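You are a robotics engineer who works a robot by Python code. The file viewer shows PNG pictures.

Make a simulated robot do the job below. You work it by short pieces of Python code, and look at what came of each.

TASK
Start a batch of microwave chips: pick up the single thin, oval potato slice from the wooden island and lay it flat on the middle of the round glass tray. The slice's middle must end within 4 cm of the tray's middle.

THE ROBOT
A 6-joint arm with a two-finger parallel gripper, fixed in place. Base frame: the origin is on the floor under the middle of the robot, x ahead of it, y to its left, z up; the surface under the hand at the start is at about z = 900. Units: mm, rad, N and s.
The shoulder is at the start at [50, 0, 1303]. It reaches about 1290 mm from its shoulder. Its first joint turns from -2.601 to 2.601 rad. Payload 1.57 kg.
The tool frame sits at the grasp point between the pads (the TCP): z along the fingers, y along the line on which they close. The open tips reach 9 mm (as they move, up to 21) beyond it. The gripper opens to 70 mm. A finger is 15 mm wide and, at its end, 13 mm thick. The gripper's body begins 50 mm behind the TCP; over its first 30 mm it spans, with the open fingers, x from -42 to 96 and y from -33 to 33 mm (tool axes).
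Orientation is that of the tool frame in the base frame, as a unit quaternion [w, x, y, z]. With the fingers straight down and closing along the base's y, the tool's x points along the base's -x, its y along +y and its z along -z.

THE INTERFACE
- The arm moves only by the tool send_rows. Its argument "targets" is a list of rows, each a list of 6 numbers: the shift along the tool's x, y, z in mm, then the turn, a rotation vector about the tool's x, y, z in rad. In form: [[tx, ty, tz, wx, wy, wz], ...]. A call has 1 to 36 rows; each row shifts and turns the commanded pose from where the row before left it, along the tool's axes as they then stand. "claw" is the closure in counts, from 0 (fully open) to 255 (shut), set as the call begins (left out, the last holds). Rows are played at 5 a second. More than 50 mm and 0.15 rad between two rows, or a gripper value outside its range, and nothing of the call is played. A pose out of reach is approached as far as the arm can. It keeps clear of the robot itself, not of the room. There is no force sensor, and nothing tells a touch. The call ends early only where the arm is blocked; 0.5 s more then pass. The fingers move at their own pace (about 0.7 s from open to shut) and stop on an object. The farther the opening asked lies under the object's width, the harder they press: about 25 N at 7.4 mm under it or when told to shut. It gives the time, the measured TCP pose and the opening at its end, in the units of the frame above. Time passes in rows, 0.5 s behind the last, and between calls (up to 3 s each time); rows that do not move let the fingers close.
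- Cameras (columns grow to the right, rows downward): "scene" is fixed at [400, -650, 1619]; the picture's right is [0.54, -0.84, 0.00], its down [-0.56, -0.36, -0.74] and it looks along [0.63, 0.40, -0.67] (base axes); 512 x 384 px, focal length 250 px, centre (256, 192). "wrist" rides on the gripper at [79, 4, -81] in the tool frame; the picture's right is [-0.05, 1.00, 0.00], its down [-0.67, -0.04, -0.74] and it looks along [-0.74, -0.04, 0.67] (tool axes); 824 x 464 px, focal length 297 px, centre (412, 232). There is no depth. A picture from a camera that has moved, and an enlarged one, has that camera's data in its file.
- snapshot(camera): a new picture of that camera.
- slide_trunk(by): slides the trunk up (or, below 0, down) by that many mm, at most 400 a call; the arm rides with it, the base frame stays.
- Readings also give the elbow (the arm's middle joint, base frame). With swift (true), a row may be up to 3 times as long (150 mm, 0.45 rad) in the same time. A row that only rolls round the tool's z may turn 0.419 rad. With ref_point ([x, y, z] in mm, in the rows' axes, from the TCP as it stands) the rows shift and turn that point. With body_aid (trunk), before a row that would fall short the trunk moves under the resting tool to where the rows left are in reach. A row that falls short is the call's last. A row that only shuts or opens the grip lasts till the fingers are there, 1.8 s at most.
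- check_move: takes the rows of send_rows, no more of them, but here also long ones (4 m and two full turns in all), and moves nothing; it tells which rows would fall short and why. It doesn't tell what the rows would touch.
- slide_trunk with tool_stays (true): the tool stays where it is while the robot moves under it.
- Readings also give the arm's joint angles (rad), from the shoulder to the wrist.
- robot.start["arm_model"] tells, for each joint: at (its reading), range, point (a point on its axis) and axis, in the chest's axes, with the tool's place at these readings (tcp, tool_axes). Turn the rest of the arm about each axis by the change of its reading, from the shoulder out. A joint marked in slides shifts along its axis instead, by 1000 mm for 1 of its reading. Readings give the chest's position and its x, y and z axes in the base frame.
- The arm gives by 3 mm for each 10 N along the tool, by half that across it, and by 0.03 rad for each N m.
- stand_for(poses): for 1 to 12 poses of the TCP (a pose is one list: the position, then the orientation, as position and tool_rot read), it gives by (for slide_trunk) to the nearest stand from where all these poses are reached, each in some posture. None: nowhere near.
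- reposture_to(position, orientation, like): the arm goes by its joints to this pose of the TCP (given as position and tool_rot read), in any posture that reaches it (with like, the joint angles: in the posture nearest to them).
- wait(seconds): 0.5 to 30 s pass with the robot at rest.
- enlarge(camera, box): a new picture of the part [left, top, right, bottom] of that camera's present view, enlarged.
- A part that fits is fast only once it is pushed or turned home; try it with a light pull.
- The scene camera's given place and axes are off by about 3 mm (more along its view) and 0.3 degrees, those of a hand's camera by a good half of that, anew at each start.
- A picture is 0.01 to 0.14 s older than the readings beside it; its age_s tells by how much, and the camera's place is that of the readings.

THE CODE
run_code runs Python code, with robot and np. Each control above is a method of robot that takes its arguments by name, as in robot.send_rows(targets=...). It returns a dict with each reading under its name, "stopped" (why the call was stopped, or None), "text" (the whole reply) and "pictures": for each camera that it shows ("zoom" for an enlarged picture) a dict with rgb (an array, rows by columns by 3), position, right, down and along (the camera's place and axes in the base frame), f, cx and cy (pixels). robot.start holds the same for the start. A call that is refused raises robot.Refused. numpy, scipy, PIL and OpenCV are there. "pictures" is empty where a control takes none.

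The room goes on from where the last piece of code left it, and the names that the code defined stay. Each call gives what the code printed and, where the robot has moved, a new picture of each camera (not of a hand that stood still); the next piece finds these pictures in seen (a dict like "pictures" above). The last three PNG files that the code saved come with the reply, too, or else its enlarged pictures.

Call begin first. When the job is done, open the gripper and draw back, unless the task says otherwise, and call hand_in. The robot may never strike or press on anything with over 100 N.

Request:
begin()

```text
The code runs in /workdir/runs/start0.
time: 0.0
position: [893.1, 273.7, 1116.4]
tool_rot: [0.0, -0.001, 1.0, -0.001]
grip_width: 69.7
joint angles: [-0.314, 0.0, 0.183, 0.223, 0.0, -1.571, 0.314]
elbow: [797.0, 243.7, 1302.0]
trunk travel left (down, up): [-798.0, 172.0]
chest position: [1.1, -0.5, 1302.5]
chest axes: [[1.0, -0.0002, 0.0], [0.0002, 1.0, 0.0], [0.0, 0.0, 1.0]]
at 0 s; pictures: scene, wrist
```

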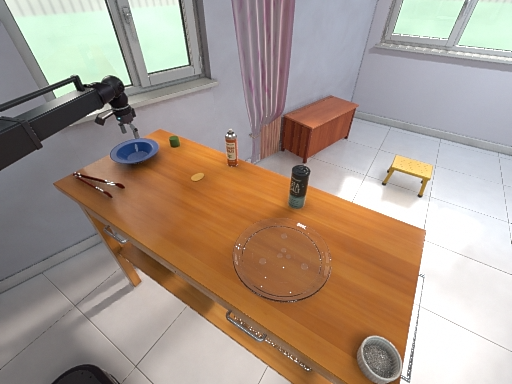

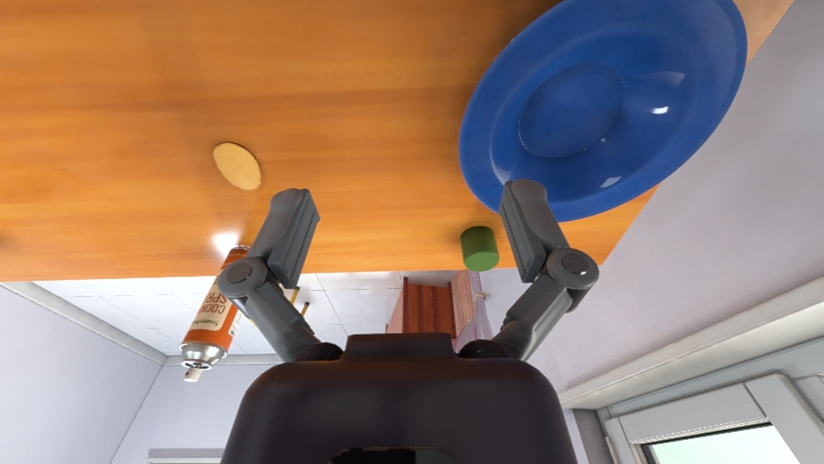

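```python
import numpy as np, json
from PIL import Image
S=robot.start
for k,v in S.items():
    if k!='pictures': print(k, v)
for c,p in S['pictures'].items():
    print(c,{k:v for k,v in p.items() if k!='rgb'})
def ray(p,u,v):
    d=np.array(p['along'])+np.array(p['right'])*(u-p['cx'])/p['f']+np.array(p['down'])*(v-p['cy'])/p['f']
    return np.array(p['position'],float),d/np.linalg.norm(d)
def hit(p,u,v,z=900):
    o,d=ray(p,u,v); return o+d*(z-o[2])/d[2]
def proj(p,X):
    d=np.array(X,float)-np.array(p['position']); 
    return np.array([p['cx']+p['f']*d@np.array(p['right'])/(d@np.array(p['along'])),p['cy']+p['f']*d@np.array(p['down'])/(d@np.array(p['along']))])
print(hit(S['pictures']['scene'],197.5,177),hit(S['pictures']['wrist'],237,166))
print(hit(S['pictures']['scene'],282,260))
z1=robot.enlarge(camera='scene',box=[165,150,235,200])
z2=robot.enlarge(camera='scene',box=[215,200,355,310])
z3=robot.enlarge(camera='wrist',box=[180,120,300,210])
```

```text
stopped None
text time: 0.0
position: [893.1, 273.7, 1116.4]
tool_rot: [0.0, -0.001, 1.0, -0.001]
grip_width: 69.7
joint angles: [-0.314, 0.0, 0.183, 0.223, 0.0, -1.571, 0.314]
elbow: [797.0, 243.7, 1302.0]
trunk travel left (down, up): [-798.0, 172.0]
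chest position: [1.1, -0.5, 1302.5]
chest axes: [[1.0, -0.0002, 0.0], [0.0002, 1.0, 0.0], [0.0, 0.0, 1.0]]
time 0.0
position [893.1, 273.7, 1116.4]
tool_rot [0.0, -0.001, 1.0, -0.001]
grip_width 69.7
joint angles [-0.314, 0.0, 0.183, 0.223, 0.0, -1.571, 0.314]
elbow [797.0, 243.7, 1302.0]
trunk travel left (down, up) [-798.0, 172.0]
chest position [1.1, -0.5, 1302.5]
chest axes [[1.0, -0.0002, 0.0], [0.0002, 1.0, 0.0], [0.0, 0.0, 1.0]]
arm_model {'at': [-0.31398, 0.00017, 0.18309, 0.22375, 0.0, -1.5708, 0.31433], 'range': [[-2.56563, 2.56563], [0.0, 0.0], [0.0, 0.31416], [0.0, 0.31416], [-2.86234, 2.86234], [-2.00713, 2.00713], [-3.00197, 3.00197]], 'point': [[50.0, 0.0, -109.8], [50.0, -0.1, 0.2], [566.5, 167.7, 0.2], [798.4, 243.0, 0.2], [798.4, 243.0, 0.2], [893.5, 273.9, 0.2], [893.5, 273.9, -64.8]], 'axis': [[0.0, 0.0, -1.0], [0.0, 0.0, 0.0], [0.9511, 0.3089, 0.0], [0.9511, 0.3089, 0.0], [0.9511, 0.3089, 0.0], [0.3089, -0.9511, 0.0], [0.0, 0.0, -1.0]], 'slides': [False, False, True, True, False, False, False], 'tcp': [893.5, 273.9, -185.9], 'tool_axes': [[-1.0, 0.0003, 0.0], [0.0003, 1.0, 0.0], [0.0, 0.0, -1.0]]}
scene {'position': array([ 400., -650., 1619.]), 'right': array([ 0.5417, -0.8406,  0.    ]), 'down': array([-0.5617, -0.362 , -0.7439]), 'along': array([ 0.6253,  0.403 , -0.6682]), 'f': 249.6, 'cx': 256.0, 'cy': 192.0, 'age_s': 0.043}
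wrist {'position': array([ 814.4,  277.7, 1194.9]), 'right': array([0.054 , 0.9986, 0.    ]), 'down': array([ 0.6656, -0.0361,  0.7454]), 'along': array([ 0.7443, -0.0403, -0.6667]), 'f': 296.6, 'cx': 412.0, 'cy': 232.0, 'age_s': 0.041}
[1013.60023954   67.01187707  900.        ] [1014.28812294   57.57511861  900.        ]
[ 836.5029675  -470.99351735  900.        ]
at 0 s; pictures: 002_zoom.png, 003_zoom.png, 004_zoom.png
```

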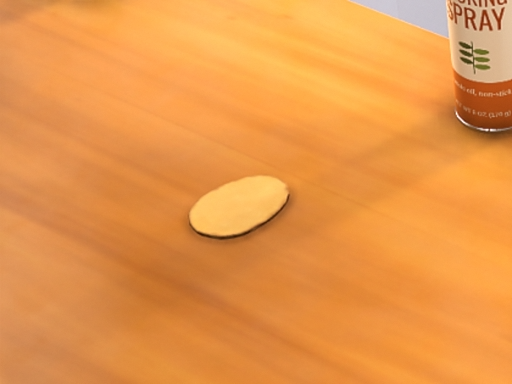

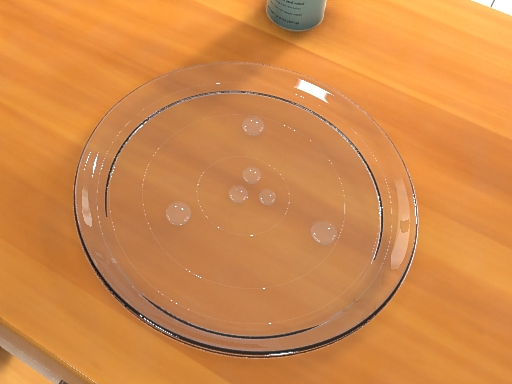

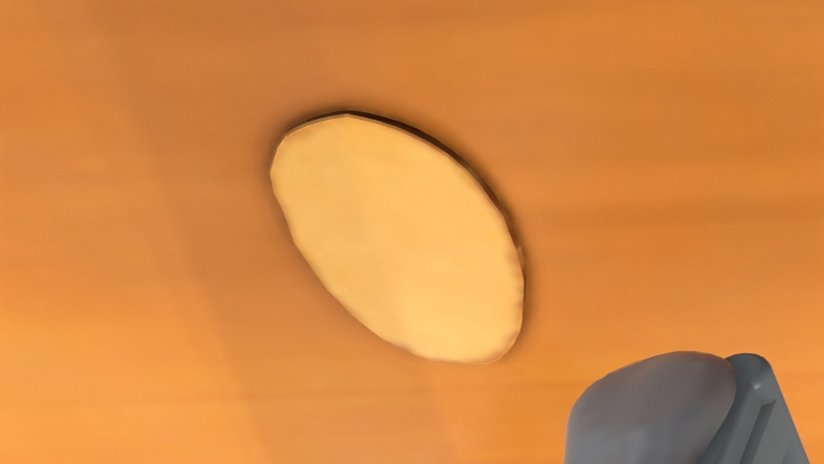

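```python
import cv2
from scipy.spatial.transform import Rotation as Rot
def tri(rays):
    A=np.zeros((3,3));b=np.zeros(3)
    for o,d in rays:
        M=np.eye(3)-np.outer(d,d);A+=M;b+=M@o
    X=np.linalg.solve(A,b)
    return X,[float(np.linalg.norm(np.cross(X-o,d))) for o,d in rays]
ps=z1['pictures']['zoom'];pw=z3['pictures']['zoom'];pt=z2['pictures']['zoom']
for p in (ps,pw): print({k:v for k,v in p.items() if k!='rgb'},p['rgb'].shape)
outw=[(348,115),(390,126),(440,150),(485,192),(513,240),(523,290),(518,335),(495,360),(460,361),(420,355),(370,329),(325,287),(292,235),(272,178),(283,138),(315,120)]
outs=[(190,215),(200,199),(220,186),(245,177),(270,176),(288,185),(288,197),(275,213),(250,229),(225,237),(200,234)]
for z in (890,895,900,905):
  for p,o in ((ps,outs),(pw,outw)):
    P=np.array([hit(p,u,v,z)[:2] for u,v in o],np.float32)
    print(z,cv2.fitEllipse(P))
print(tri([ray(ps,239.5,206),ray(pw,398,238)]))
for q in [(252,175),(238,194),(267,197),(253,125),(178,213),(323,233)]: print(hit(pt,*q,903))
```

```text
{'position': array([ 400., -650., 1619.]), 'right': array([ 0.5417, -0.8406,  0.    ]), 'down': array([-0.5617, -0.362 , -0.7439]), 'along': array([ 0.6253,  0.403 , -0.6682]), 'f': 1825.3, 'cx': 665.6, 'cy': 316.3, 'age_s': 0.043} (384, 512, 3)
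{'position': array([ 814.4,  277.7, 1194.9]), 'right': array([0.054 , 0.9986, 0.    ]), 'down': array([ 0.6656, -0.0361,  0.7454]), 'along': array([ 0.7443, -0.0403, -0.6667]), 'f': 1529.1, 'cx': 1298.8, 'cy': 577.4, 'age_s': 0.041} (464, 824, 3)
890 ((1023.55126953125, 77.25548553466797), (50.68068313598633, 71.20572662353516), 83.62580108642578)
890 ((1023.9524536132812, 50.96242904663086), (53.019290924072266, 72.33113098144531), 83.02680969238281)
895 ((1019.2745361328125, 72.2674560546875), (50.33308029174805, 70.71736145019531), 83.62578582763672)
895 ((1020.5159912109375, 54.6806526184082), (52.14982223510742, 71.14500427246094), 83.02680206298828)
900 ((1014.997802734375, 67.2794189453125), (49.9854736328125, 70.22900390625), 83.6258316040039)
900 ((1017.07958984375, 58.39888381958008), (51.28036880493164, 69.9588623046875), 83.0267562866211)
905 ((1010.7210083007812, 62.2913818359375), (49.63787841796875, 69.74059295654297), 83.62578582763672)
905 ((1013.6431884765625, 62.11711502075195), (50.410926818847656, 68.77267456054688), 83.02680969238281)
(array([1010.7584864 ,   61.68824371,  905.01912025]), [0.3106429605867072, 0.31064296058663426])
[ 872.1863019  -458.62587086  903.        ]
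[ 845.76084094 -457.55973382  903.        ]
[ 857.83190121 -482.46004537  903.        ]
[ 926.87933501 -430.63836883  903.        ]
[ 796.88233579 -420.16841384  903.        ]
[ 851.36556222 -543.68294145  903.        ]
at 0 s; pictures: none, as the robot has not moved
```

```python
sc=S['pictures']['scene']
print('spray',hit(sc,232.5,164,902),'can',hit(sc,297,204,902),'green',hit(sc,175,146,902),'bowl',hit(sc,135,157,902))
def q2R(q): return Rot.from_quat([q[1],q[2],q[3],q[0]])
def R2q(R):
    x,y,z,w=R.as_quat(); return [w,x,y,z]
R0=Rot.from_matrix(np.array([[-1,0,0],[0,1,0],[0,0,-1.]]).T)
def Rdown(yaw_deg): return Rot.from_euler('z',yaw_deg,degrees=True)*R0
cmd={'p':np.array(S['position'],float),'R':q2R(S['tool_rot'])}
last=S
def rows_to(p,R,step=30,rstep=0.1,p0=None,Rs=None):
    p0=cmd['p'] if p0 is None else p0; Rs=cmd['R'] if Rs is None else Rs
    p=np.array(p,float)
    rv=(Rs.inv()*R).as_rotvec()
    n=int(max(1,np.ceil(np.linalg.norm(p-p0)/step),np.ceil(np.linalg.norm(rv)/rstep)))
    rows=[];Rc=Rs
    for i in range(n):
        t=Rc.inv().apply((p-p0)/n)
        rows.append([float(x) for x in list(t)+list(rv/n)])
        Rc=Rc*Rot.from_rotvec(rv/n)
    return rows
def show(r):
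    print('t',r['time'],'pos',r['position'],'rot',r['tool_rot'],'w',r['grip_width'],'j',r['joint angles'],'stop',r['stopped'])
def go(p,R=None,step=30,rstep=0.1,claw=None,**kw):
    global last
    R=cmd['R'] if R is None else R
    rows=rows_to(p,R,step,rstep)
    a=dict(targets=rows,**kw)
    if claw is not None: a['claw']=claw
    r=robot.send_rows(**a)
    cmd['p']=np.array(p,float);cmd['R']=R
    last=r;show(r);return r
rows=rows_to([1005,62,1040],Rdown(-6.5))
print(robot.check_move(targets=rows)['text'])
print(robot.stand_for(poses=[[1012,62,915]+R2q(Rdown(-6.5)),[858,-466,920]+R2q(Rdown(-6.5)),[858,-466,1100]+R2q(Rdown(-6.5)),[1012,62,1100]+R2q(Rdown(-6.5))])['text'])
```

```text
spray [1181.44743621   -9.01942413  902.        ] can [1100.00291993 -397.89980987  902.        ] green [1146.59692787  352.39779601  902.        ] bowl [961.33147704 445.12350527 902.        ]
would fall short: row 1, 2, 3, 4, 5, 6, 7, 8, 9 (row 1: the arm can't take that pose from this posture; short by 24.0 mm and 0.017 rad; no clear posture reaches the last pose from here; with body_aid the robot looks for a place from which the rows are in reach)
by: None
at 0 s; pictures: scene, wrist
```

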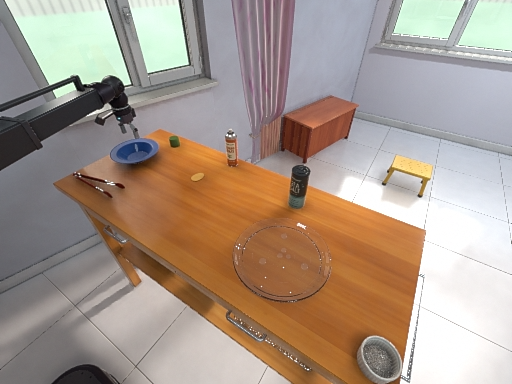

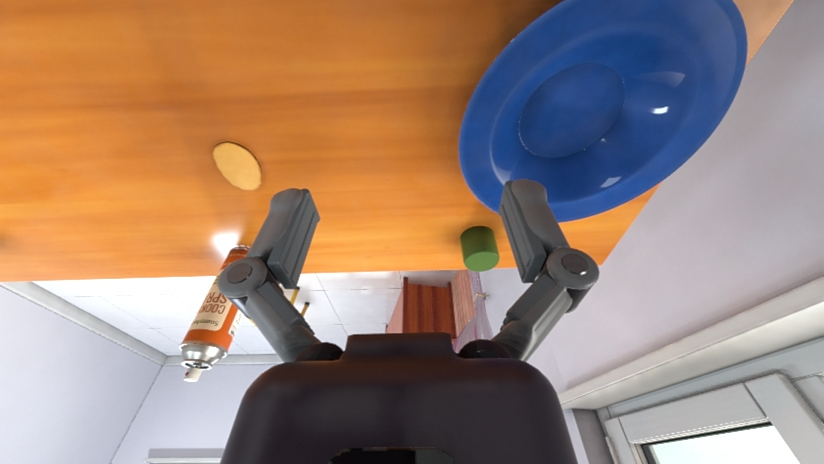

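```python
z0=cmd['p'][2]
print(robot.check_move(targets=rows_to([1005,62,z0],Rdown(-6.5)))['text'])
for dz in (2,5,10,20,30,50):
    print(dz,robot.check_move(targets=[[0,0,dz,0,0,0]])['text'])
print(robot.stand_for(poses=[[1012,62,915]+R2q(Rdown(-6.5))])['text'])
print(robot.stand_for(poses=[[1012,62,915]+R2q(Rdown(-6.5)),[858,-466,920]+R2q(Rdown(-6.5))])['text'])
```

```text
every row is in reach
2 every row is in reach
5 would fall short: row 1 (row 1: the arm can't take that pose from this posture; short by 5.0 mm and 0.0 rad; no clear posture reaches the last pose from here; with body_aid the robot looks for a place from which the rows are in reach)
10 would fall short: row 1 (row 1: the arm can't take that pose from this posture; short by 10.0 mm and 0.0 rad; no clear posture reaches the last pose from here; with body_aid the robot looks for a place from which the rows are in reach)
20 would fall short: row 1 (row 1: the arm can't take that pose from this posture; short by 20.0 mm and 0.0 rad; no clear posture reaches the last pose from here; with body_aid the robot looks for a place from which the rows are in reach)
30 would fall short: row 1 (row 1: the arm can't take that pose from this posture; short by 30.0 mm and 0.0 rad; no clear posture reaches the last pose from here; with body_aid the robot looks for a place from which the rows are in reach)
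50 would fall short: row 1 (row 1: the arm can't take that pose from this posture; short by 49.0 mm and 0.0 rad; the last pose is in reach with the trunk moved by -50.0 mm; with body_aid the robot looks for a place from which the rows are in reach)
by: None
by: None
at 0 s; pictures: scene, wrist
```

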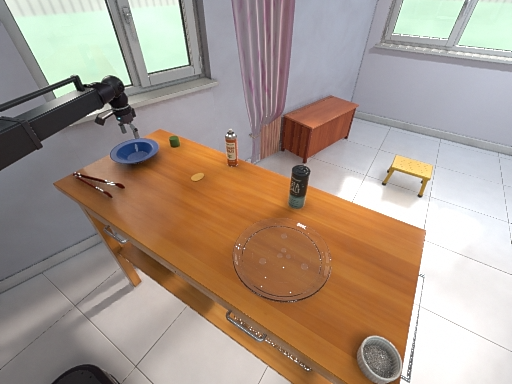

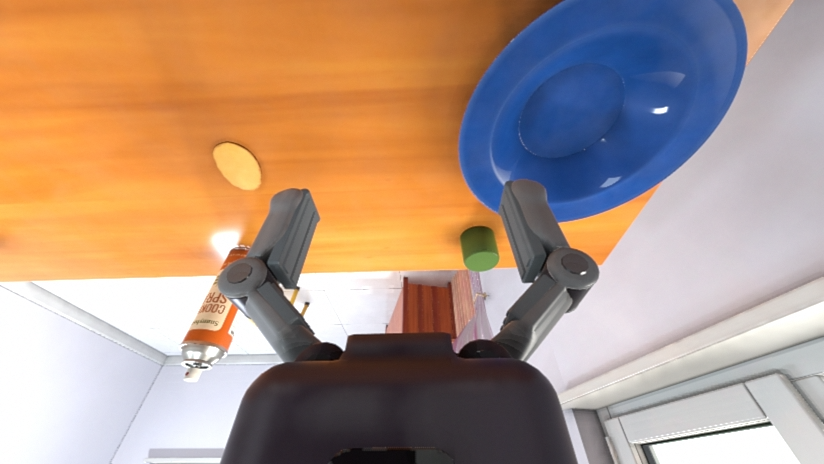

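```python
def trunk(by):
    global last
    r=robot.slide_trunk(by=float(by)); last=r; show(r); print('chest',r.get('chest position'))
    cmd['p']=cmd['p']+np.array([0,0,by]); return r
r=go([1005,62,z0],Rdown(-6.5),step=25)
pA=robot.snapshot(camera='wrist')['pictures']['wrist']
r=trunk(-80)
print(r['text'])
```

```text
t 2.5 pos [1003.4, 62.8, 1116.7] rot [-0.002, 0.057, 0.998, 0.003] w 69.7 j [-0.065, 0.0, 0.218, 0.257, 0.005, -1.573, 0.178] stop None
t 3.9 pos [1003.8, 62.6, 1034.8] rot [-0.001, 0.057, 0.998, 0.002] w 69.7 j [-0.065, 0.0, 0.218, 0.257, 0.003, -1.573, 0.178] stop None
chest [0.3, -0.2, 1221.9]
time: 3.9
position: [1003.8, 62.6, 1034.8]
tool_rot: [-0.001, 0.057, 0.998, 0.002]
grip_width: 69.7
joint angles: [-0.065, 0.0, 0.218, 0.257, 0.003, -1.573, 0.178]
elbow: [902.1, 53.7, 1220.0]
trunk travel left (down, up): [-718.0, 252.0]
chest position: [0.3, -0.2, 1221.9]
chest axes: [[1.0, -0.0002, -0.0002], [0.0002, 1.0, -0.0001], [0.0002, 0.0001, 1.0]]
at 4 s; pictures: scene, wrist
```

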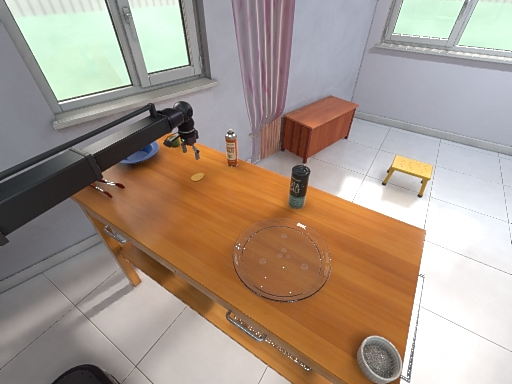

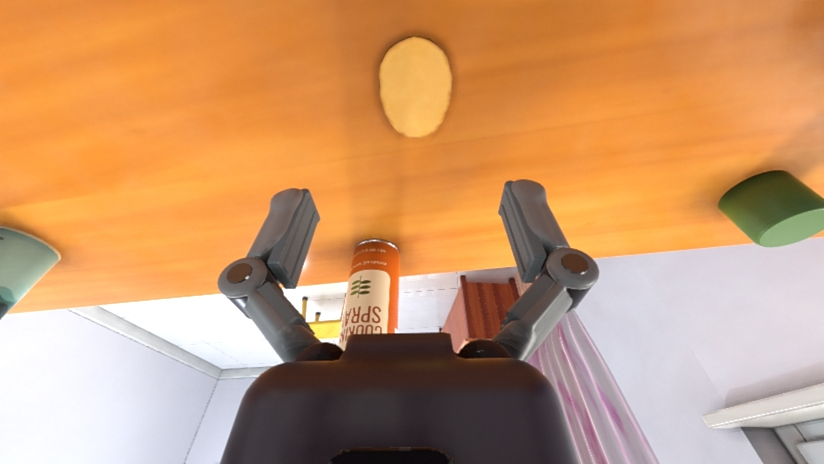

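```python
pB=seen['wrist']
zb=robot.enlarge(camera='wrist',box=[320,25,515,145])['pictures']['zoom']
zf=robot.enlarge(camera='wrist',box=[240,150,580,300])['pictures']['zoom']
zs=robot.enlarge(camera='scene',box=[150,115,240,190])['pictures']['zoom']
for p in (pB,zb,zf,zs): print({k:v for k,v in p.items() if k!='rgb'},p['rgb'].shape)
```

```text
{'position': array([ 926.1,   75.2, 1114.1]), 'right': array([0.1664, 0.986 , 0.0046]), 'down': array([ 0.6586, -0.1146,  0.7437]), 'along': array([ 0.7339, -0.1208, -0.6685]), 'f': 296.6, 'cx': 412.0, 'cy': 232.0, 'age_s': 0.036} (464, 824, 3)
{'position': array([ 926.1,   75.2, 1114.1]), 'right': array([0.1664, 0.986 , 0.0046]), 'down': array([ 0.6586, -0.1146,  0.7437]), 'along': array([ 0.7339, -0.1208, -0.6685]), 'f': 1146.9, 'cx': 390.7, 'cy': 800.4, 'age_s': 0.036} (464, 824, 3)
{'position': array([ 926.1,   75.2, 1114.1]), 'right': array([0.1664, 0.986 , 0.0046]), 'down': array([ 0.6586, -0.1146,  0.7437]), 'along': array([ 0.7339, -0.1208, -0.6685]), 'f': 718.8, 'cx': 416.8, 'cy': 249.0, 'age_s': 0.036} (464, 824, 3)
{'position': array([ 400., -650., 1619.]), 'right': array([ 0.5417, -0.8406,  0.    ]), 'down': array([-0.5617, -0.362 , -0.7439]), 'along': array([ 0.6253,  0.403 , -0.6682]), 'f': 1277.7, 'cx': 568.3, 'cy': 394.2, 'age_s': 0.037} (384, 512, 3)
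at 4 s; pictures: 022_zoom.png, 023_zoom.png, 024_zoom.png
```

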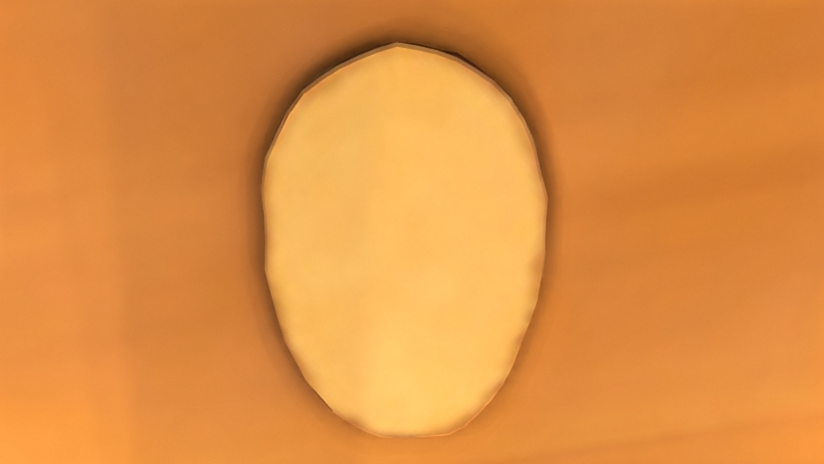

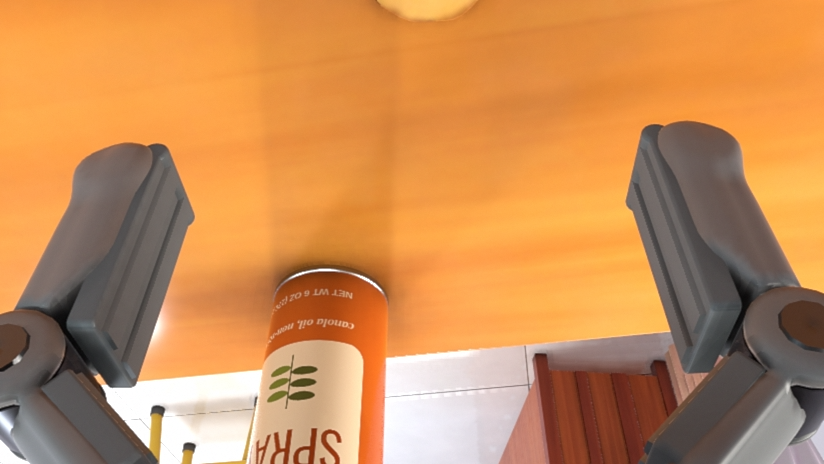

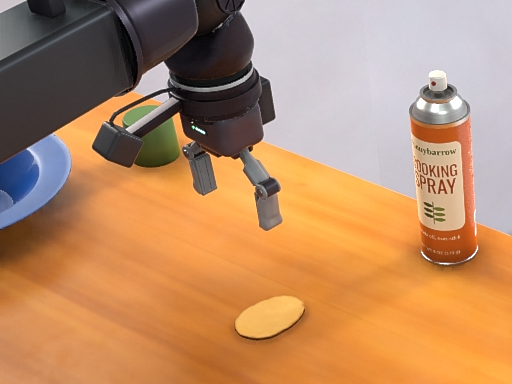

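```python
Z=[[0,0,0,0,0,0]]
fp={}
for c in (40,70,85):
    r=robot.send_rows(targets=Z*4,claw=c); show(r)
    fp[c]=(r,robot.enlarge(camera='wrist',box=[270,140,550,298])['pictures']['zoom'],robot.enlarge(camera='scene',box=[165,130,215,168])['pictures']['zoom'])
Image.fromarray(fp[40][1]['rgb']).save('f40.png');Image.fromarray(fp[85][1]['rgb']).save('f85.png');Image.fromarray(fp[85][2]['rgb']).save('s85.png')
```

```text
t 5.0 pos [1003.3, 62.1, 1036.4] rot [-0.001, 0.057, 0.998, 0.002] w 58.9 j [-0.065, 0.0, 0.218, 0.257, 0.003, -1.573, 0.178] stop None
t 6.2 pos [1003.3, 62.1, 1036.4] rot [-0.001, 0.057, 0.998, 0.002] w 50.8 j [-0.065, 0.0, 0.218, 0.257, 0.003, -1.573, 0.178] stop None
t 7.5 pos [1003.3, 62.1, 1036.5] rot [-0.001, 0.057, 0.998, 0.002] w 46.6 j [-0.065, 0.0, 0.218, 0.257, 0.003, -1.573, 0.178] stop None
at 7 s; pictures: scene, wrist, f40.png, f85.png, s85.png
```

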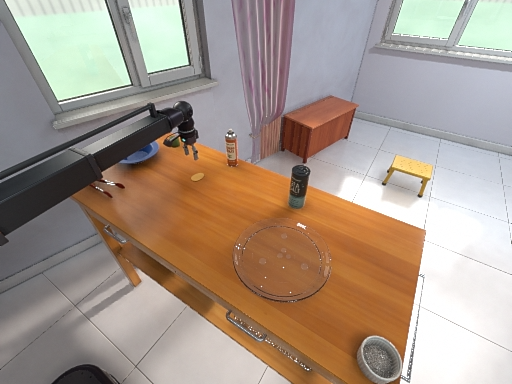

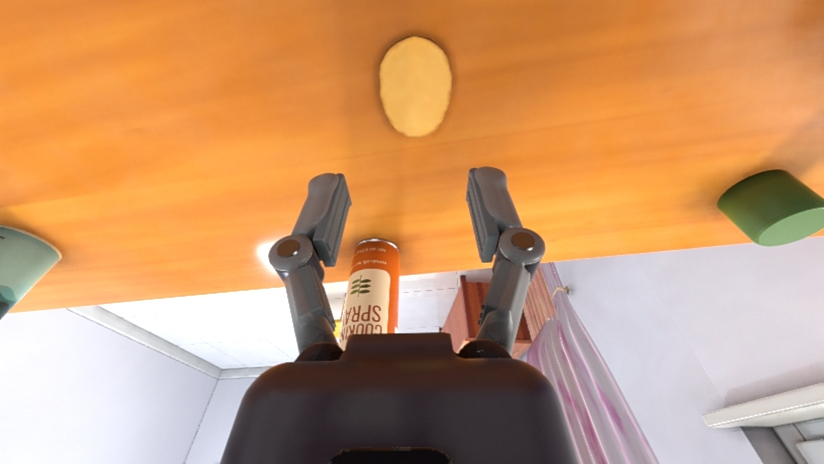

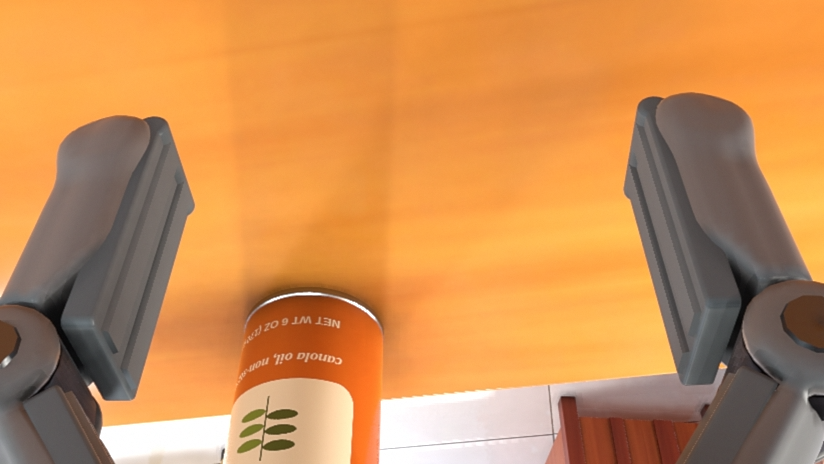

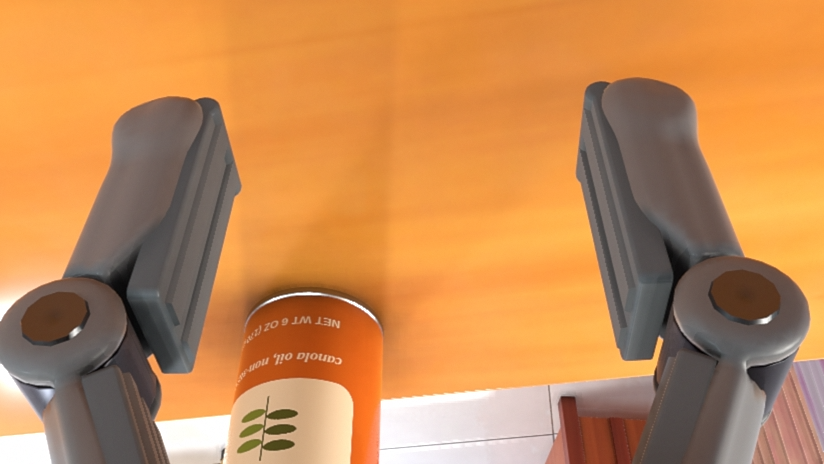

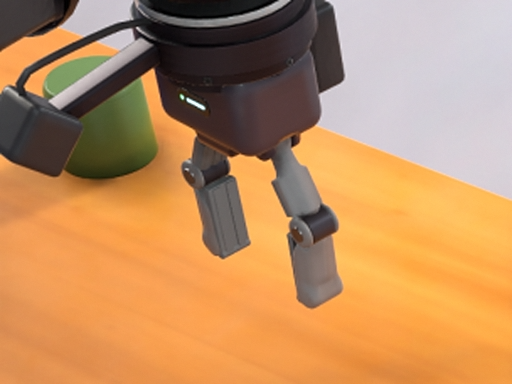

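```python
def tool_pt_planey(p,r,u,v,y):
    o,d=ray(p,u,v);R=q2R(r['tool_rot']);T=np.array(r['position'])
    o=R.inv().apply(o-T);d=R.inv().apply(d)
    return o+d*(y-o[1])/d[1]
def tool_pt_planex(p,r,u,v,x):
    o,d=ray(p,u,v);R=q2R(r['tool_rot']);T=np.array(r['position'])
    o=R.inv().apply(o-T);d=R.inv().apply(d)
    return o+d*(x-o[0])/d[0]
rB={'position':[1003.8,62.6,1034.8],'tool_rot':[-0.001,0.057,0.998,0.002]}
np.set_printoptions(precision=2,suppress=True)
for p,r,w,pts in ((zf,rB,69.7,[(165,145),(195,218),(644,127),(626,203)]),(fp[40][1],fp[40][0],58.9,[(166,118),(195,208),(640,99),(624,190)]),(fp[85][1],fp[85][0],46.6,[(218,99),(242,187),(586,84),(576,172)])):
    print(w)
    for (u,v),s,x in zip(pts,(-1,-1,1,1),(7,-7,7,-7)):
        print('  ',tool_pt_planey(p,r,u,v,s*w/2),tool_pt_planex(p,r,u,v,x))
# slice outline
def outline(p,seed,dbg=None):
    im=cv2.GaussianBlur(p['rgb'],(0,0),1.0).astype(float)
    g=im[...,1]/ (im[...,0]+1)
    return im,g
for p in (zb,pw,ps):
    im,g=outline(p,None)
    h,w=g.shape
    print(g[h//2,w//2],g[h//2,w//2+int(w*0.25)],g[h//2,w//2-int(w*0.25)])
```

```text
69.7
   [ 15.1  -34.85  -0.69] [  7.   -39.78   9.28]
   [  0.24 -34.85  -0.57] [ -7.   -38.43   6.67]
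   [ 8.02 34.85  7.48] [ 7.   35.3   8.74]
   [-8.41 34.85  7.73] [-7.   34.35  6.33]
58.9
   [ 14.12 -29.45   3.25] [  7.   -33.21  12.53]
   [ -0.3  -29.45   2.83] [ -7.   -32.33   9.9 ]
   [ 5.02 29.45 14.9 ] [ 7.   28.75 12.33]
   [-11.76  29.45  15.3 ] [-7.   28.09 10.25]
46.6
   [ 14.88 -23.3    5.61] [  7.   -26.75  16.3 ]
   [  0.72 -23.3    5.52] [ -7.   -26.06  14.04]
   [ 3.56 23.3  20.78] [ 7.   22.4  16.12]
   [-12.96  23.3   21.08] [-7.   22.03 14.47]
0.73828125 0.591743119266055 0.6046511627906976
0.7509881422924901 0.5972222222222222 0.6201923076923077
0.788235294117647 0.6196581196581197 0.6027397260273972
at 7 s; pictures: none, as the robot has not moved
```

```python
r=go([925,71,cmd['p'][2]],Rdown(-6.5),step=25,claw=0)
r=trunk(-90)
r=robot.wait(seconds=1.0);show(r)
pC=robot.snapshot(camera='wrist')['pictures']['wrist']; rC=r
c=proj(pC,[1012,62,904]);print(c)
zc=robot.enlarge(camera='wrist',box=[int(c[0]-80),int(c[1]-45),int(c[0]+80),int(c[1]+45)])['pictures']['zoom']
```

```text
t 8.7 pos [924.1, 70.2, 1036.5] rot [-0.001, 0.058, 0.998, 0.002] w 69.3 j [-0.08, 0.0, 0.18, 0.218, 0.003, -1.571, 0.195] stop None
t 10.2 pos [924.1, 70.6, 946.0] rot [-0.001, 0.057, 0.998, 0.002] w 69.3 j [-0.08, 0.0, 0.18, 0.218, 0.003, -1.573, 0.195] stop None
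chest [-0.4, 0.3, 1132.5]
t 11.2 pos [924.3, 70.7, 945.9] rot [-0.001, 0.057, 0.998, 0.002] w 69.3 j [-0.08, 0.0, 0.18, 0.218, 0.003, -1.573, 0.195] stop None
[420.31 260.46]
at 11 s; pictures: scene, wrist, 039_zoom.png
```

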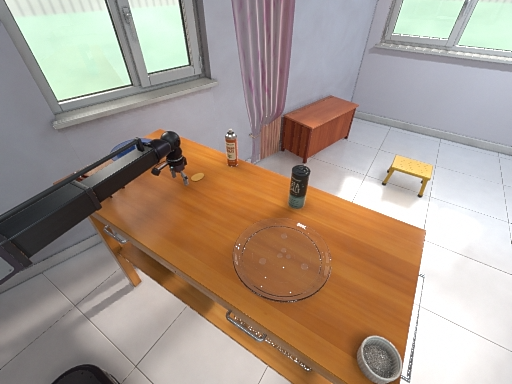

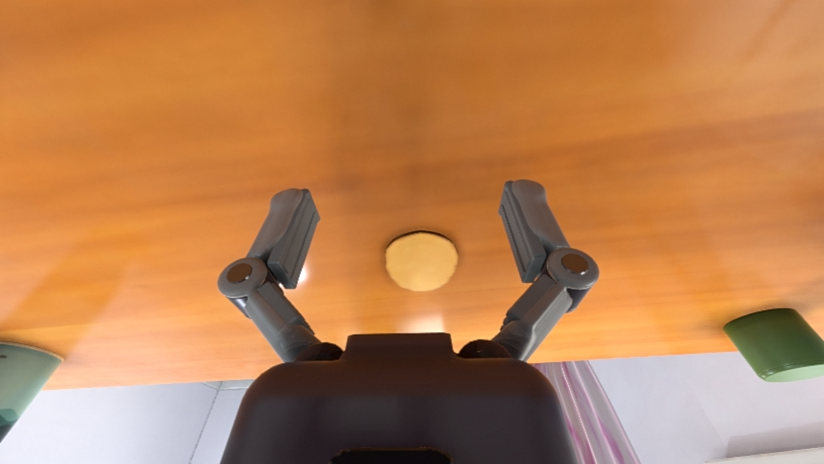

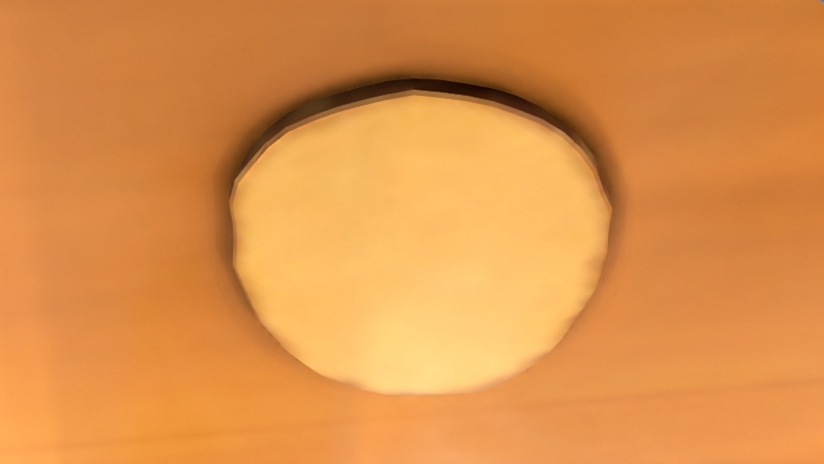

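```python
zb2=dict(zb); zb2['position']=np.array(zb['position'])
X,e=tri([ray(zc,413,95),ray(zb,398,47),ray(pw,348,117)]);print('near vertex',X,e)
X2,e=tri([ray(zc,413,95),ray(zb,398,47)]);print('near vertex',X2,e)
print('right vertex',tri([ray(zc,611,209),ray(zb,547,199)]))
print('left vertex',tri([ray(zc,231,205),ray(zb,262,191)]))
# thickness
o,d=ray(zc,413,90);P1=hit(zc,413,90,X[2]-0.3)
o,d=ray(zc,413,78);t=((P1[:2]-o[:2])@d[:2])/(d[:2]@d[:2]);print('top',P1,'bottom',o+t*d)
def contour(p,thr):
    im=cv2.GaussianBlur(p['rgb'],(0,0),1.0).astype(float)
    m=((im[...,1]/(im[...,0]+1)>thr)&(im[...,1]>140)).astype(np.uint8)
    n,l=cv2.connectedComponents(m);h,w=m.shape
    m=(l==l[h//2+10,w//2-10]).astype(np.uint8)
    cs,_=cv2.findContours(m,cv2.RETR_EXTERNAL,cv2.CHAIN_APPROX_NONE)
    return max(cs,key=len)[:,0,:]+0.5
for z in (901,903,905,907):
    print(z)
    for p in (zc,zb,pw):
        c=contour(p,0.68)
        P=np.array([hit(p,u,v,z)[:2] for u,v in c],np.float32)
        (cx,cy),(a,b),ang=cv2.fitEllipse(P);print('   %.1f %.1f  %.1f %.1f  %.1f'%(cx,cy,a,b,ang))
```

```text
near vertex [979.77  67.46 907.43] [0.9646522961817423, 0.8027128783943613, 0.6687231930846621]
near vertex [979.86  67.41 907.95] [0.8087163136164879, 0.8087163136165144]
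right vertex (array([1006.38,   88.93,  907.48]), [0.6620624498769807, 0.6620624498769548])
left vertex (array([996.77,  41.47, 907.86]), [0.6879084585189174, 0.6879084585189348])
top [979.81  66.61 907.13] bottom [979.81  66.66 905.23]
901
   1023.0 61.3  51.5 71.6  82.8
   1015.7 63.6  49.8 68.7  82.3
   1016.6 58.8  49.7 68.8  82.0
903
   1020.2 61.7  50.7 70.5  82.8
   1014.8 63.7  49.4 68.1  82.3
   1015.2 60.3  49.3 68.3  82.0
905
   1017.4 62.0  49.9 69.3  82.8
   1014.0 63.8  48.9 67.5  82.3
   1013.8 61.8  49.0 67.8  82.0
907
   1014.7 62.4  49.1 68.2  82.8
   1013.2 63.9  48.4 66.8  82.3
   1012.5 63.3  48.6 67.4  82.0
at 11 s; pictures: none, as the robot has not moved
```

```python
r=robot.send_rows(targets=Z*4,claw=76);show(r)
r=trunk(-18)
r=robot.wait(seconds=1.0);show(r)
log=[]
def probe_step(by):
    r=robot.slide_trunk(by=float(by));cmd['p']=cmd['p']+np.array([0,0,by])
    r=robot.wait(seconds=0.6)
    p=robot.enlarge(camera='wrist',box=[320,150,520,330])['pictures']['zoom']
    log.append((cmd['p'][2],r,p))
    print('cmd %.1f'%cmd['p'][2],r['position'],'chest',r['chest position'][2],'elbow',r['elbow'][2],'d %.1f'%(r['position'][2]-cmd['p'][2]),r['grip_width'],r['joint angles'],r['stopped'])
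    return r
for i in range(7):
    r=probe_step(-1)
    if r['position'][2]-cmd['p'][2]>0.8: break
```

```text
t 12.6 pos [924.3, 70.7, 945.9] rot [-0.001, 0.057, 0.998, 0.002] w 48.7 j [-0.08, 0.0, 0.18, 0.218, 0.003, -1.573, 0.195] stop None
t 13.4 pos [926.2, 70.1, 927.5] rot [-0.001, 0.057, 0.998, 0.002] w 48.7 j [-0.08, 0.0, 0.18, 0.218, 0.003, -1.573, 0.195] stop None
chest [0.8, -0.7, 1114.6]
t 14.4 pos [924.3, 70.9, 928.5] rot [-0.001, 0.057, 0.998, 0.002] w 48.7 j [-0.08, 0.0, 0.18, 0.218, 0.003, -1.573, 0.195] stop None
cmd 927.4 [925.9, 70.6, 927.5] chest 1113.4 elbow 1116.1 d 0.1 48.7 [-0.08, 0.0, 0.18, 0.218, 0.003, -1.573, 0.195] None
cmd 926.4 [923.9, 71.9, 926.3] chest 1112.5 elbow 1112.9 d -0.1 48.7 [-0.08, 0.0, 0.18, 0.218, 0.003, -1.573, 0.195] None
cmd 925.4 [923.9, 71.9, 926.3] chest 1112.5 elbow 1112.9 d 0.9 48.7 [-0.08, 0.0, 0.18, 0.218, 0.003, -1.573, 0.195] None
at 18 s; pictures: scene, wrist, 046_zoom.png, 049_zoom.png, 052_zoom.png
```

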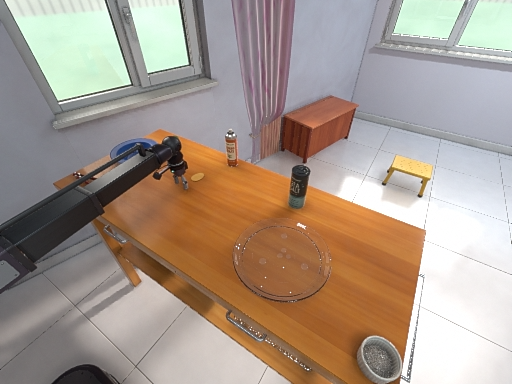

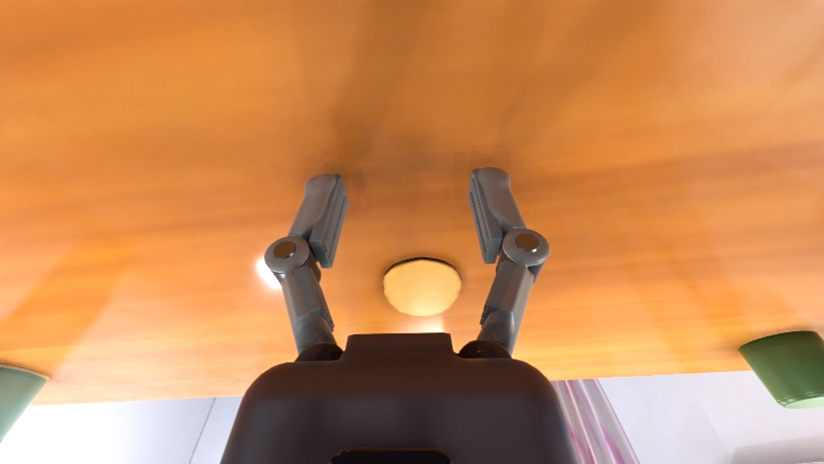

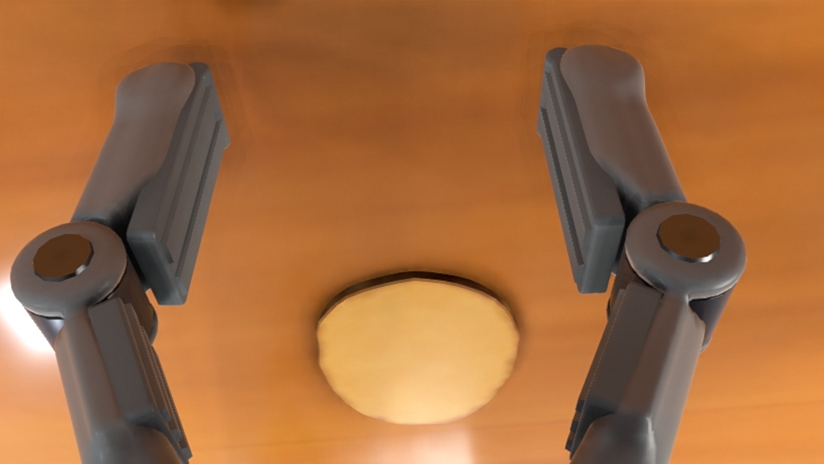

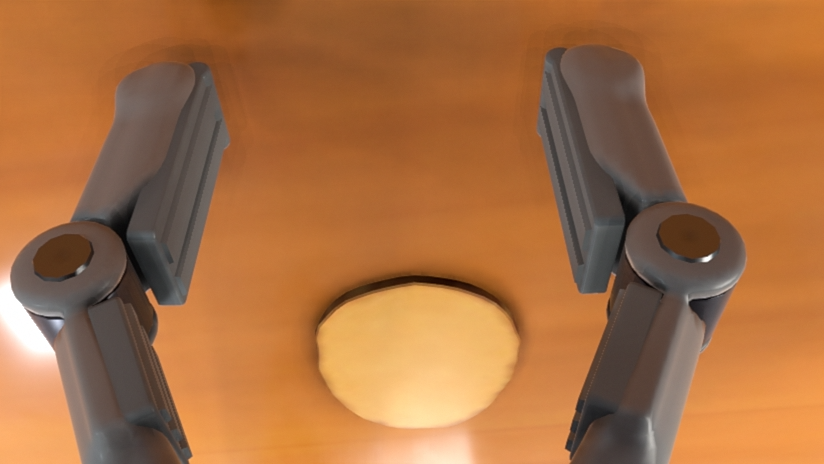

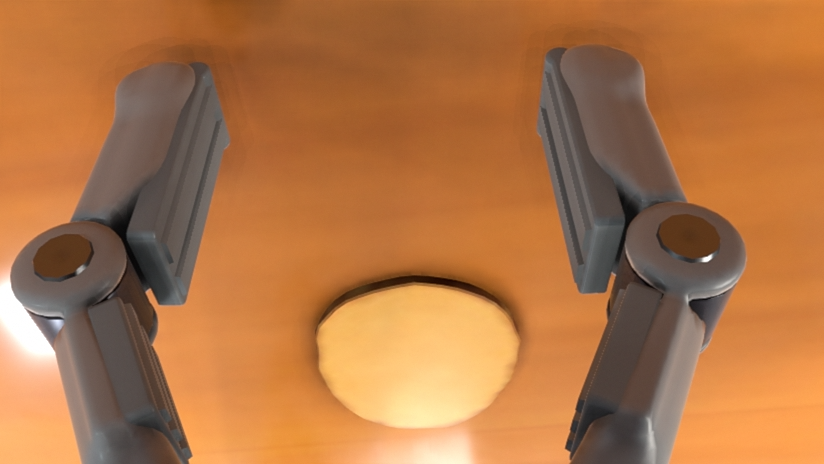

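```python
def cen(p):
    im=cv2.GaussianBlur(p['rgb'],(0,0),1.0).astype(float)
    m=((im[...,1]/(im[...,0]+1)>0.69)&(im[...,1]>140)).astype(np.uint8)
    # dark rim position along column band
    col=im[240:330,405:425,0].mean(1); w=np.clip(np.median(col[:20])*0.7-col,0,None)
    return 240+(w*np.arange(90)).sum()/w.sum()
for z,r,p in log: print(z,r['trunk travel left (down, up)'],cen(p))
r=robot.slide_trunk(by=-1.5);print(r['text'])
r=robot.wait(seconds=0.8);print(r['text'])
p=robot.enlarge(camera='wrist',box=[320,150,520,330])['pictures']['zoom'];print(cen(p))
```

```text
927.4000000000001 [-609.0, 361.0] 273.9375643841261
926.4000000000001 [-608.0, 362.0] 278.2577055486415
925.4000000000001 [-607.0, 363.0] 278.23718147436296
time: 18.4
position: [924.9, 71.0, 924.1]
tool_rot: [-0.001, 0.057, 0.998, 0.002]
grip_width: 48.7
joint angles: [-0.08, 0.0, 0.18, 0.218, 0.003, -1.573, 0.195]
elbow: [827.6, 62.9, 1113.0]
trunk travel left (down, up): [-605.0, 365.0]
chest position: [0.3, 0.6, 1110.2]
chest axes: [[1.0, 0.0, 0.0], [0.0, 1.0, 0.0], [0.0, 0.0, 1.0]]
time: 19.2
position: [924.9, 71.0, 924.2]
tool_rot: [-0.001, 0.057, 0.998, 0.002]
grip_width: 48.7
joint angles: [-0.08, 0.0, 0.18, 0.218, 0.003, -1.573, 0.195]
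elbow: [827.6, 62.9, 1113.0]
trunk travel left (down, up): [-605.0, 365.0]
chest position: [0.3, 0.6, 1110.3]
chest axes: [[1.0, 0.0, 0.0], [0.0, 1.0, 0.0], [0.0, 0.0, 1.0]]
284.7532910020133
at 19 s; pictures: scene, wrist, 056_zoom.png
```

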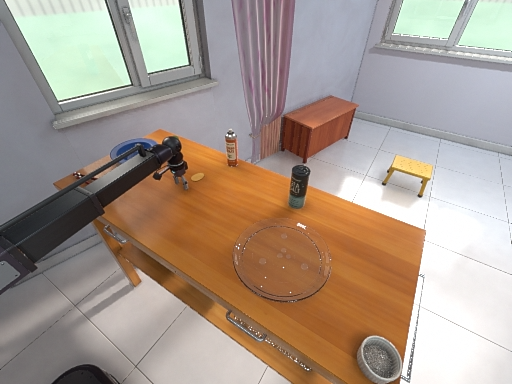

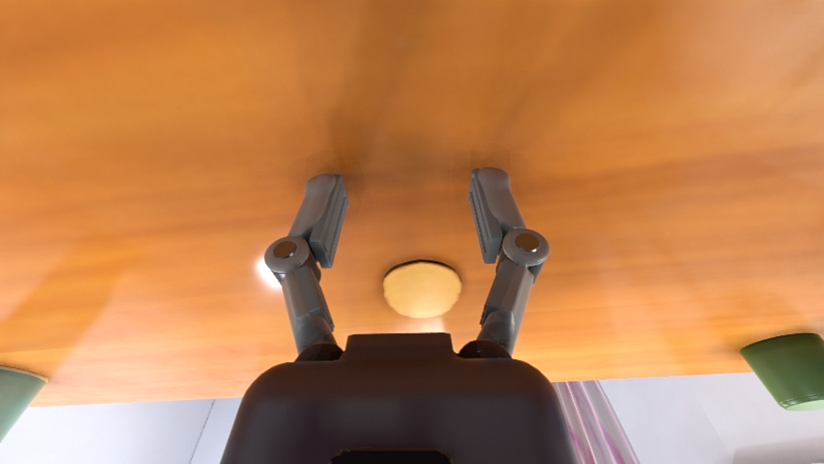

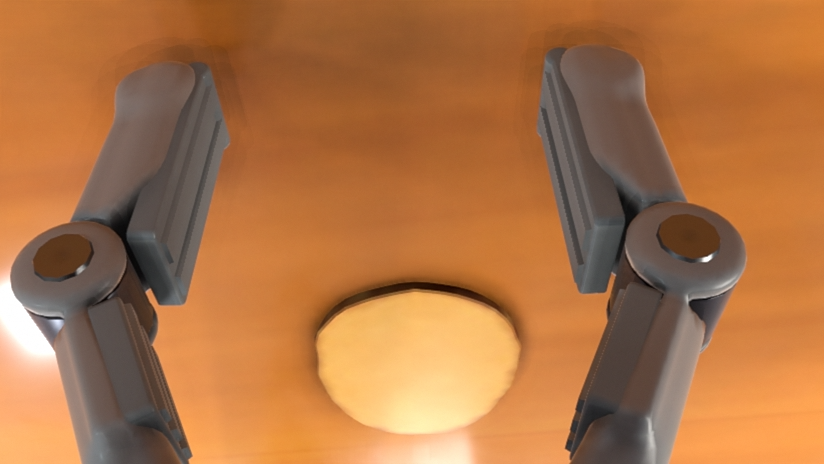

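```python
cmd['p'][2]-=1.5
def probe_step(by):
    r=robot.slide_trunk(by=float(by));cmd['p']=cmd['p']+np.array([0,0,by])
    r=robot.wait(seconds=0.8)
    p=robot.enlarge(camera='wrist',box=[320,150,520,330])['pictures']['zoom']
    log.append((cmd['p'][2],r,p))
    zi=927.5-(cen(p)-273.94)/3.72
    print('cmd %.1f img z %.2f'%(cmd['p'][2],zi),r['position'],r['tool_rot'],'chest',r['chest position'][2],r['grip_width'],r['joint angles'],r['stopped'])
    return zi
for i in range(3):
    zi=probe_step(-1.5)
    if zi-cmd['p'][2]>1.5: break
```

```text
cmd 922.4 img z 922.82 [924.4, 72.2, 922.9] [-0.001, 0.057, 0.998, 0.002] chest 1108.9 48.7 [-0.08, 0.0, 0.18, 0.218, 0.003, -1.573, 0.195] None
cmd 920.9 img z 921.04 [925.8, 70.4, 920.7] [-0.001, 0.057, 0.998, 0.002] chest 1107.3 48.7 [-0.08, 0.0, 0.18, 0.218, 0.003, -1.573, 0.195] None
cmd 919.4 img z 919.82 [925.3, 71.8, 919.4] [-0.001, 0.057, 0.998, 0.002] chest 1105.8 48.7 [-0.08, 0.0, 0.18, 0.218, 0.003, -1.573, 0.195] None
at 23 s; pictures: scene, wrist, 060_zoom.png, 063_zoom.png, 066_zoom.png
```

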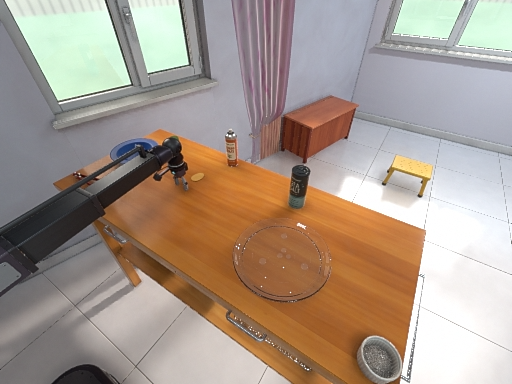

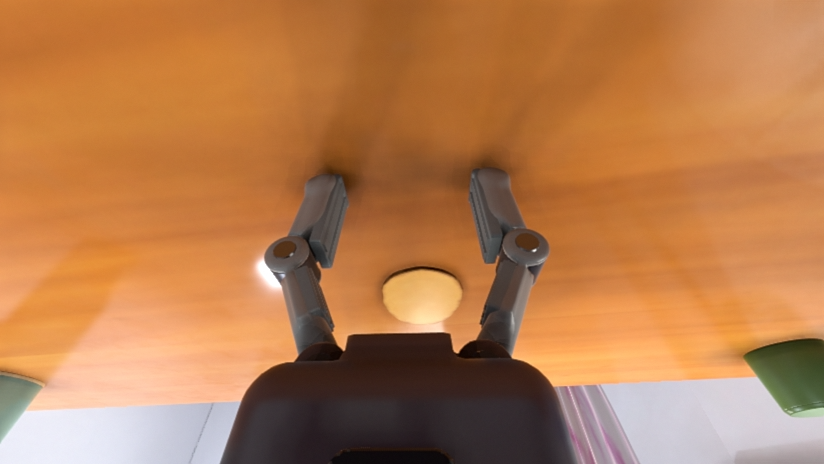

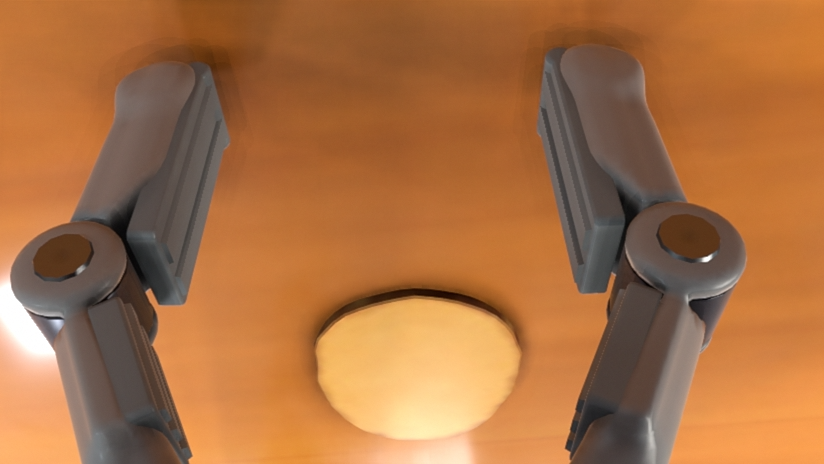

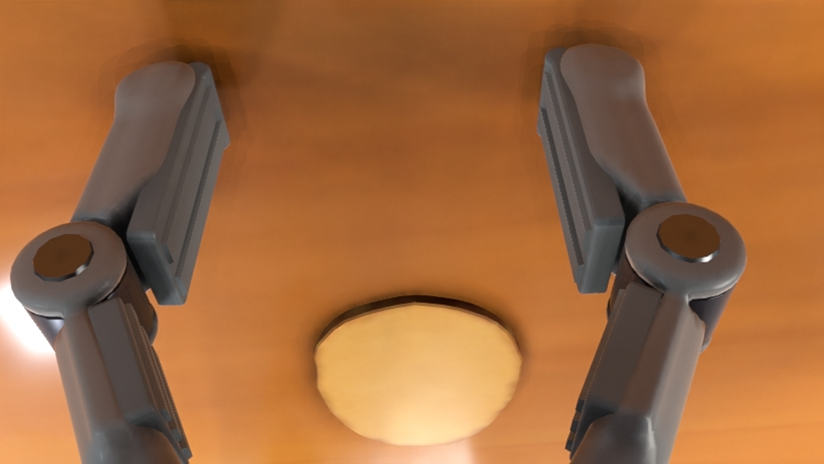

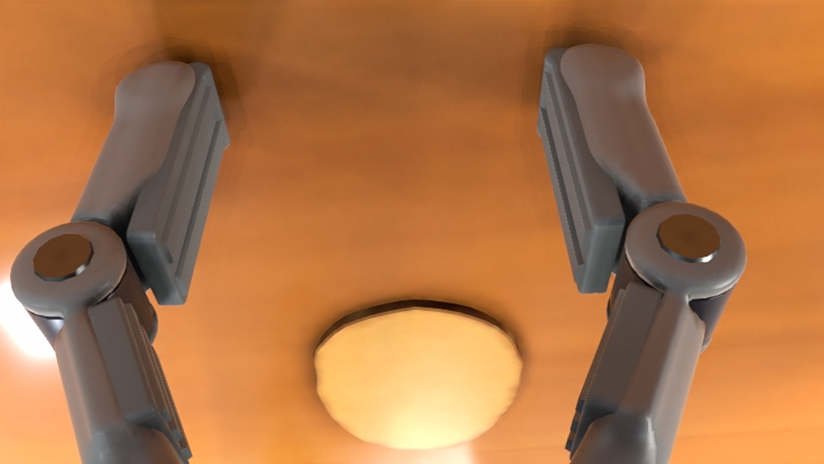

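```python
for i in range(2):
    zi=probe_step(-1.5)
    if zi-cmd['p'][2]>1.2: break
```

```text
cmd 917.9 img z 917.94 [924.0, 71.6, 918.5] [-0.001, 0.057, 0.998, 0.002] chest 1104.2 48.7 [-0.08, 0.0, 0.18, 0.218, 0.003, -1.573, 0.195] None
cmd 916.4 img z 916.74 [924.9, 69.5, 915.8] [-0.001, 0.057, 0.998, 0.002] chest 1102.0 48.7 [-0.08, 0.0, 0.18, 0.218, 0.003, -1.573, 0.195] None
at 26 s; pictures: scene, wrist, 070_zoom.png, 073_zoom.png
```

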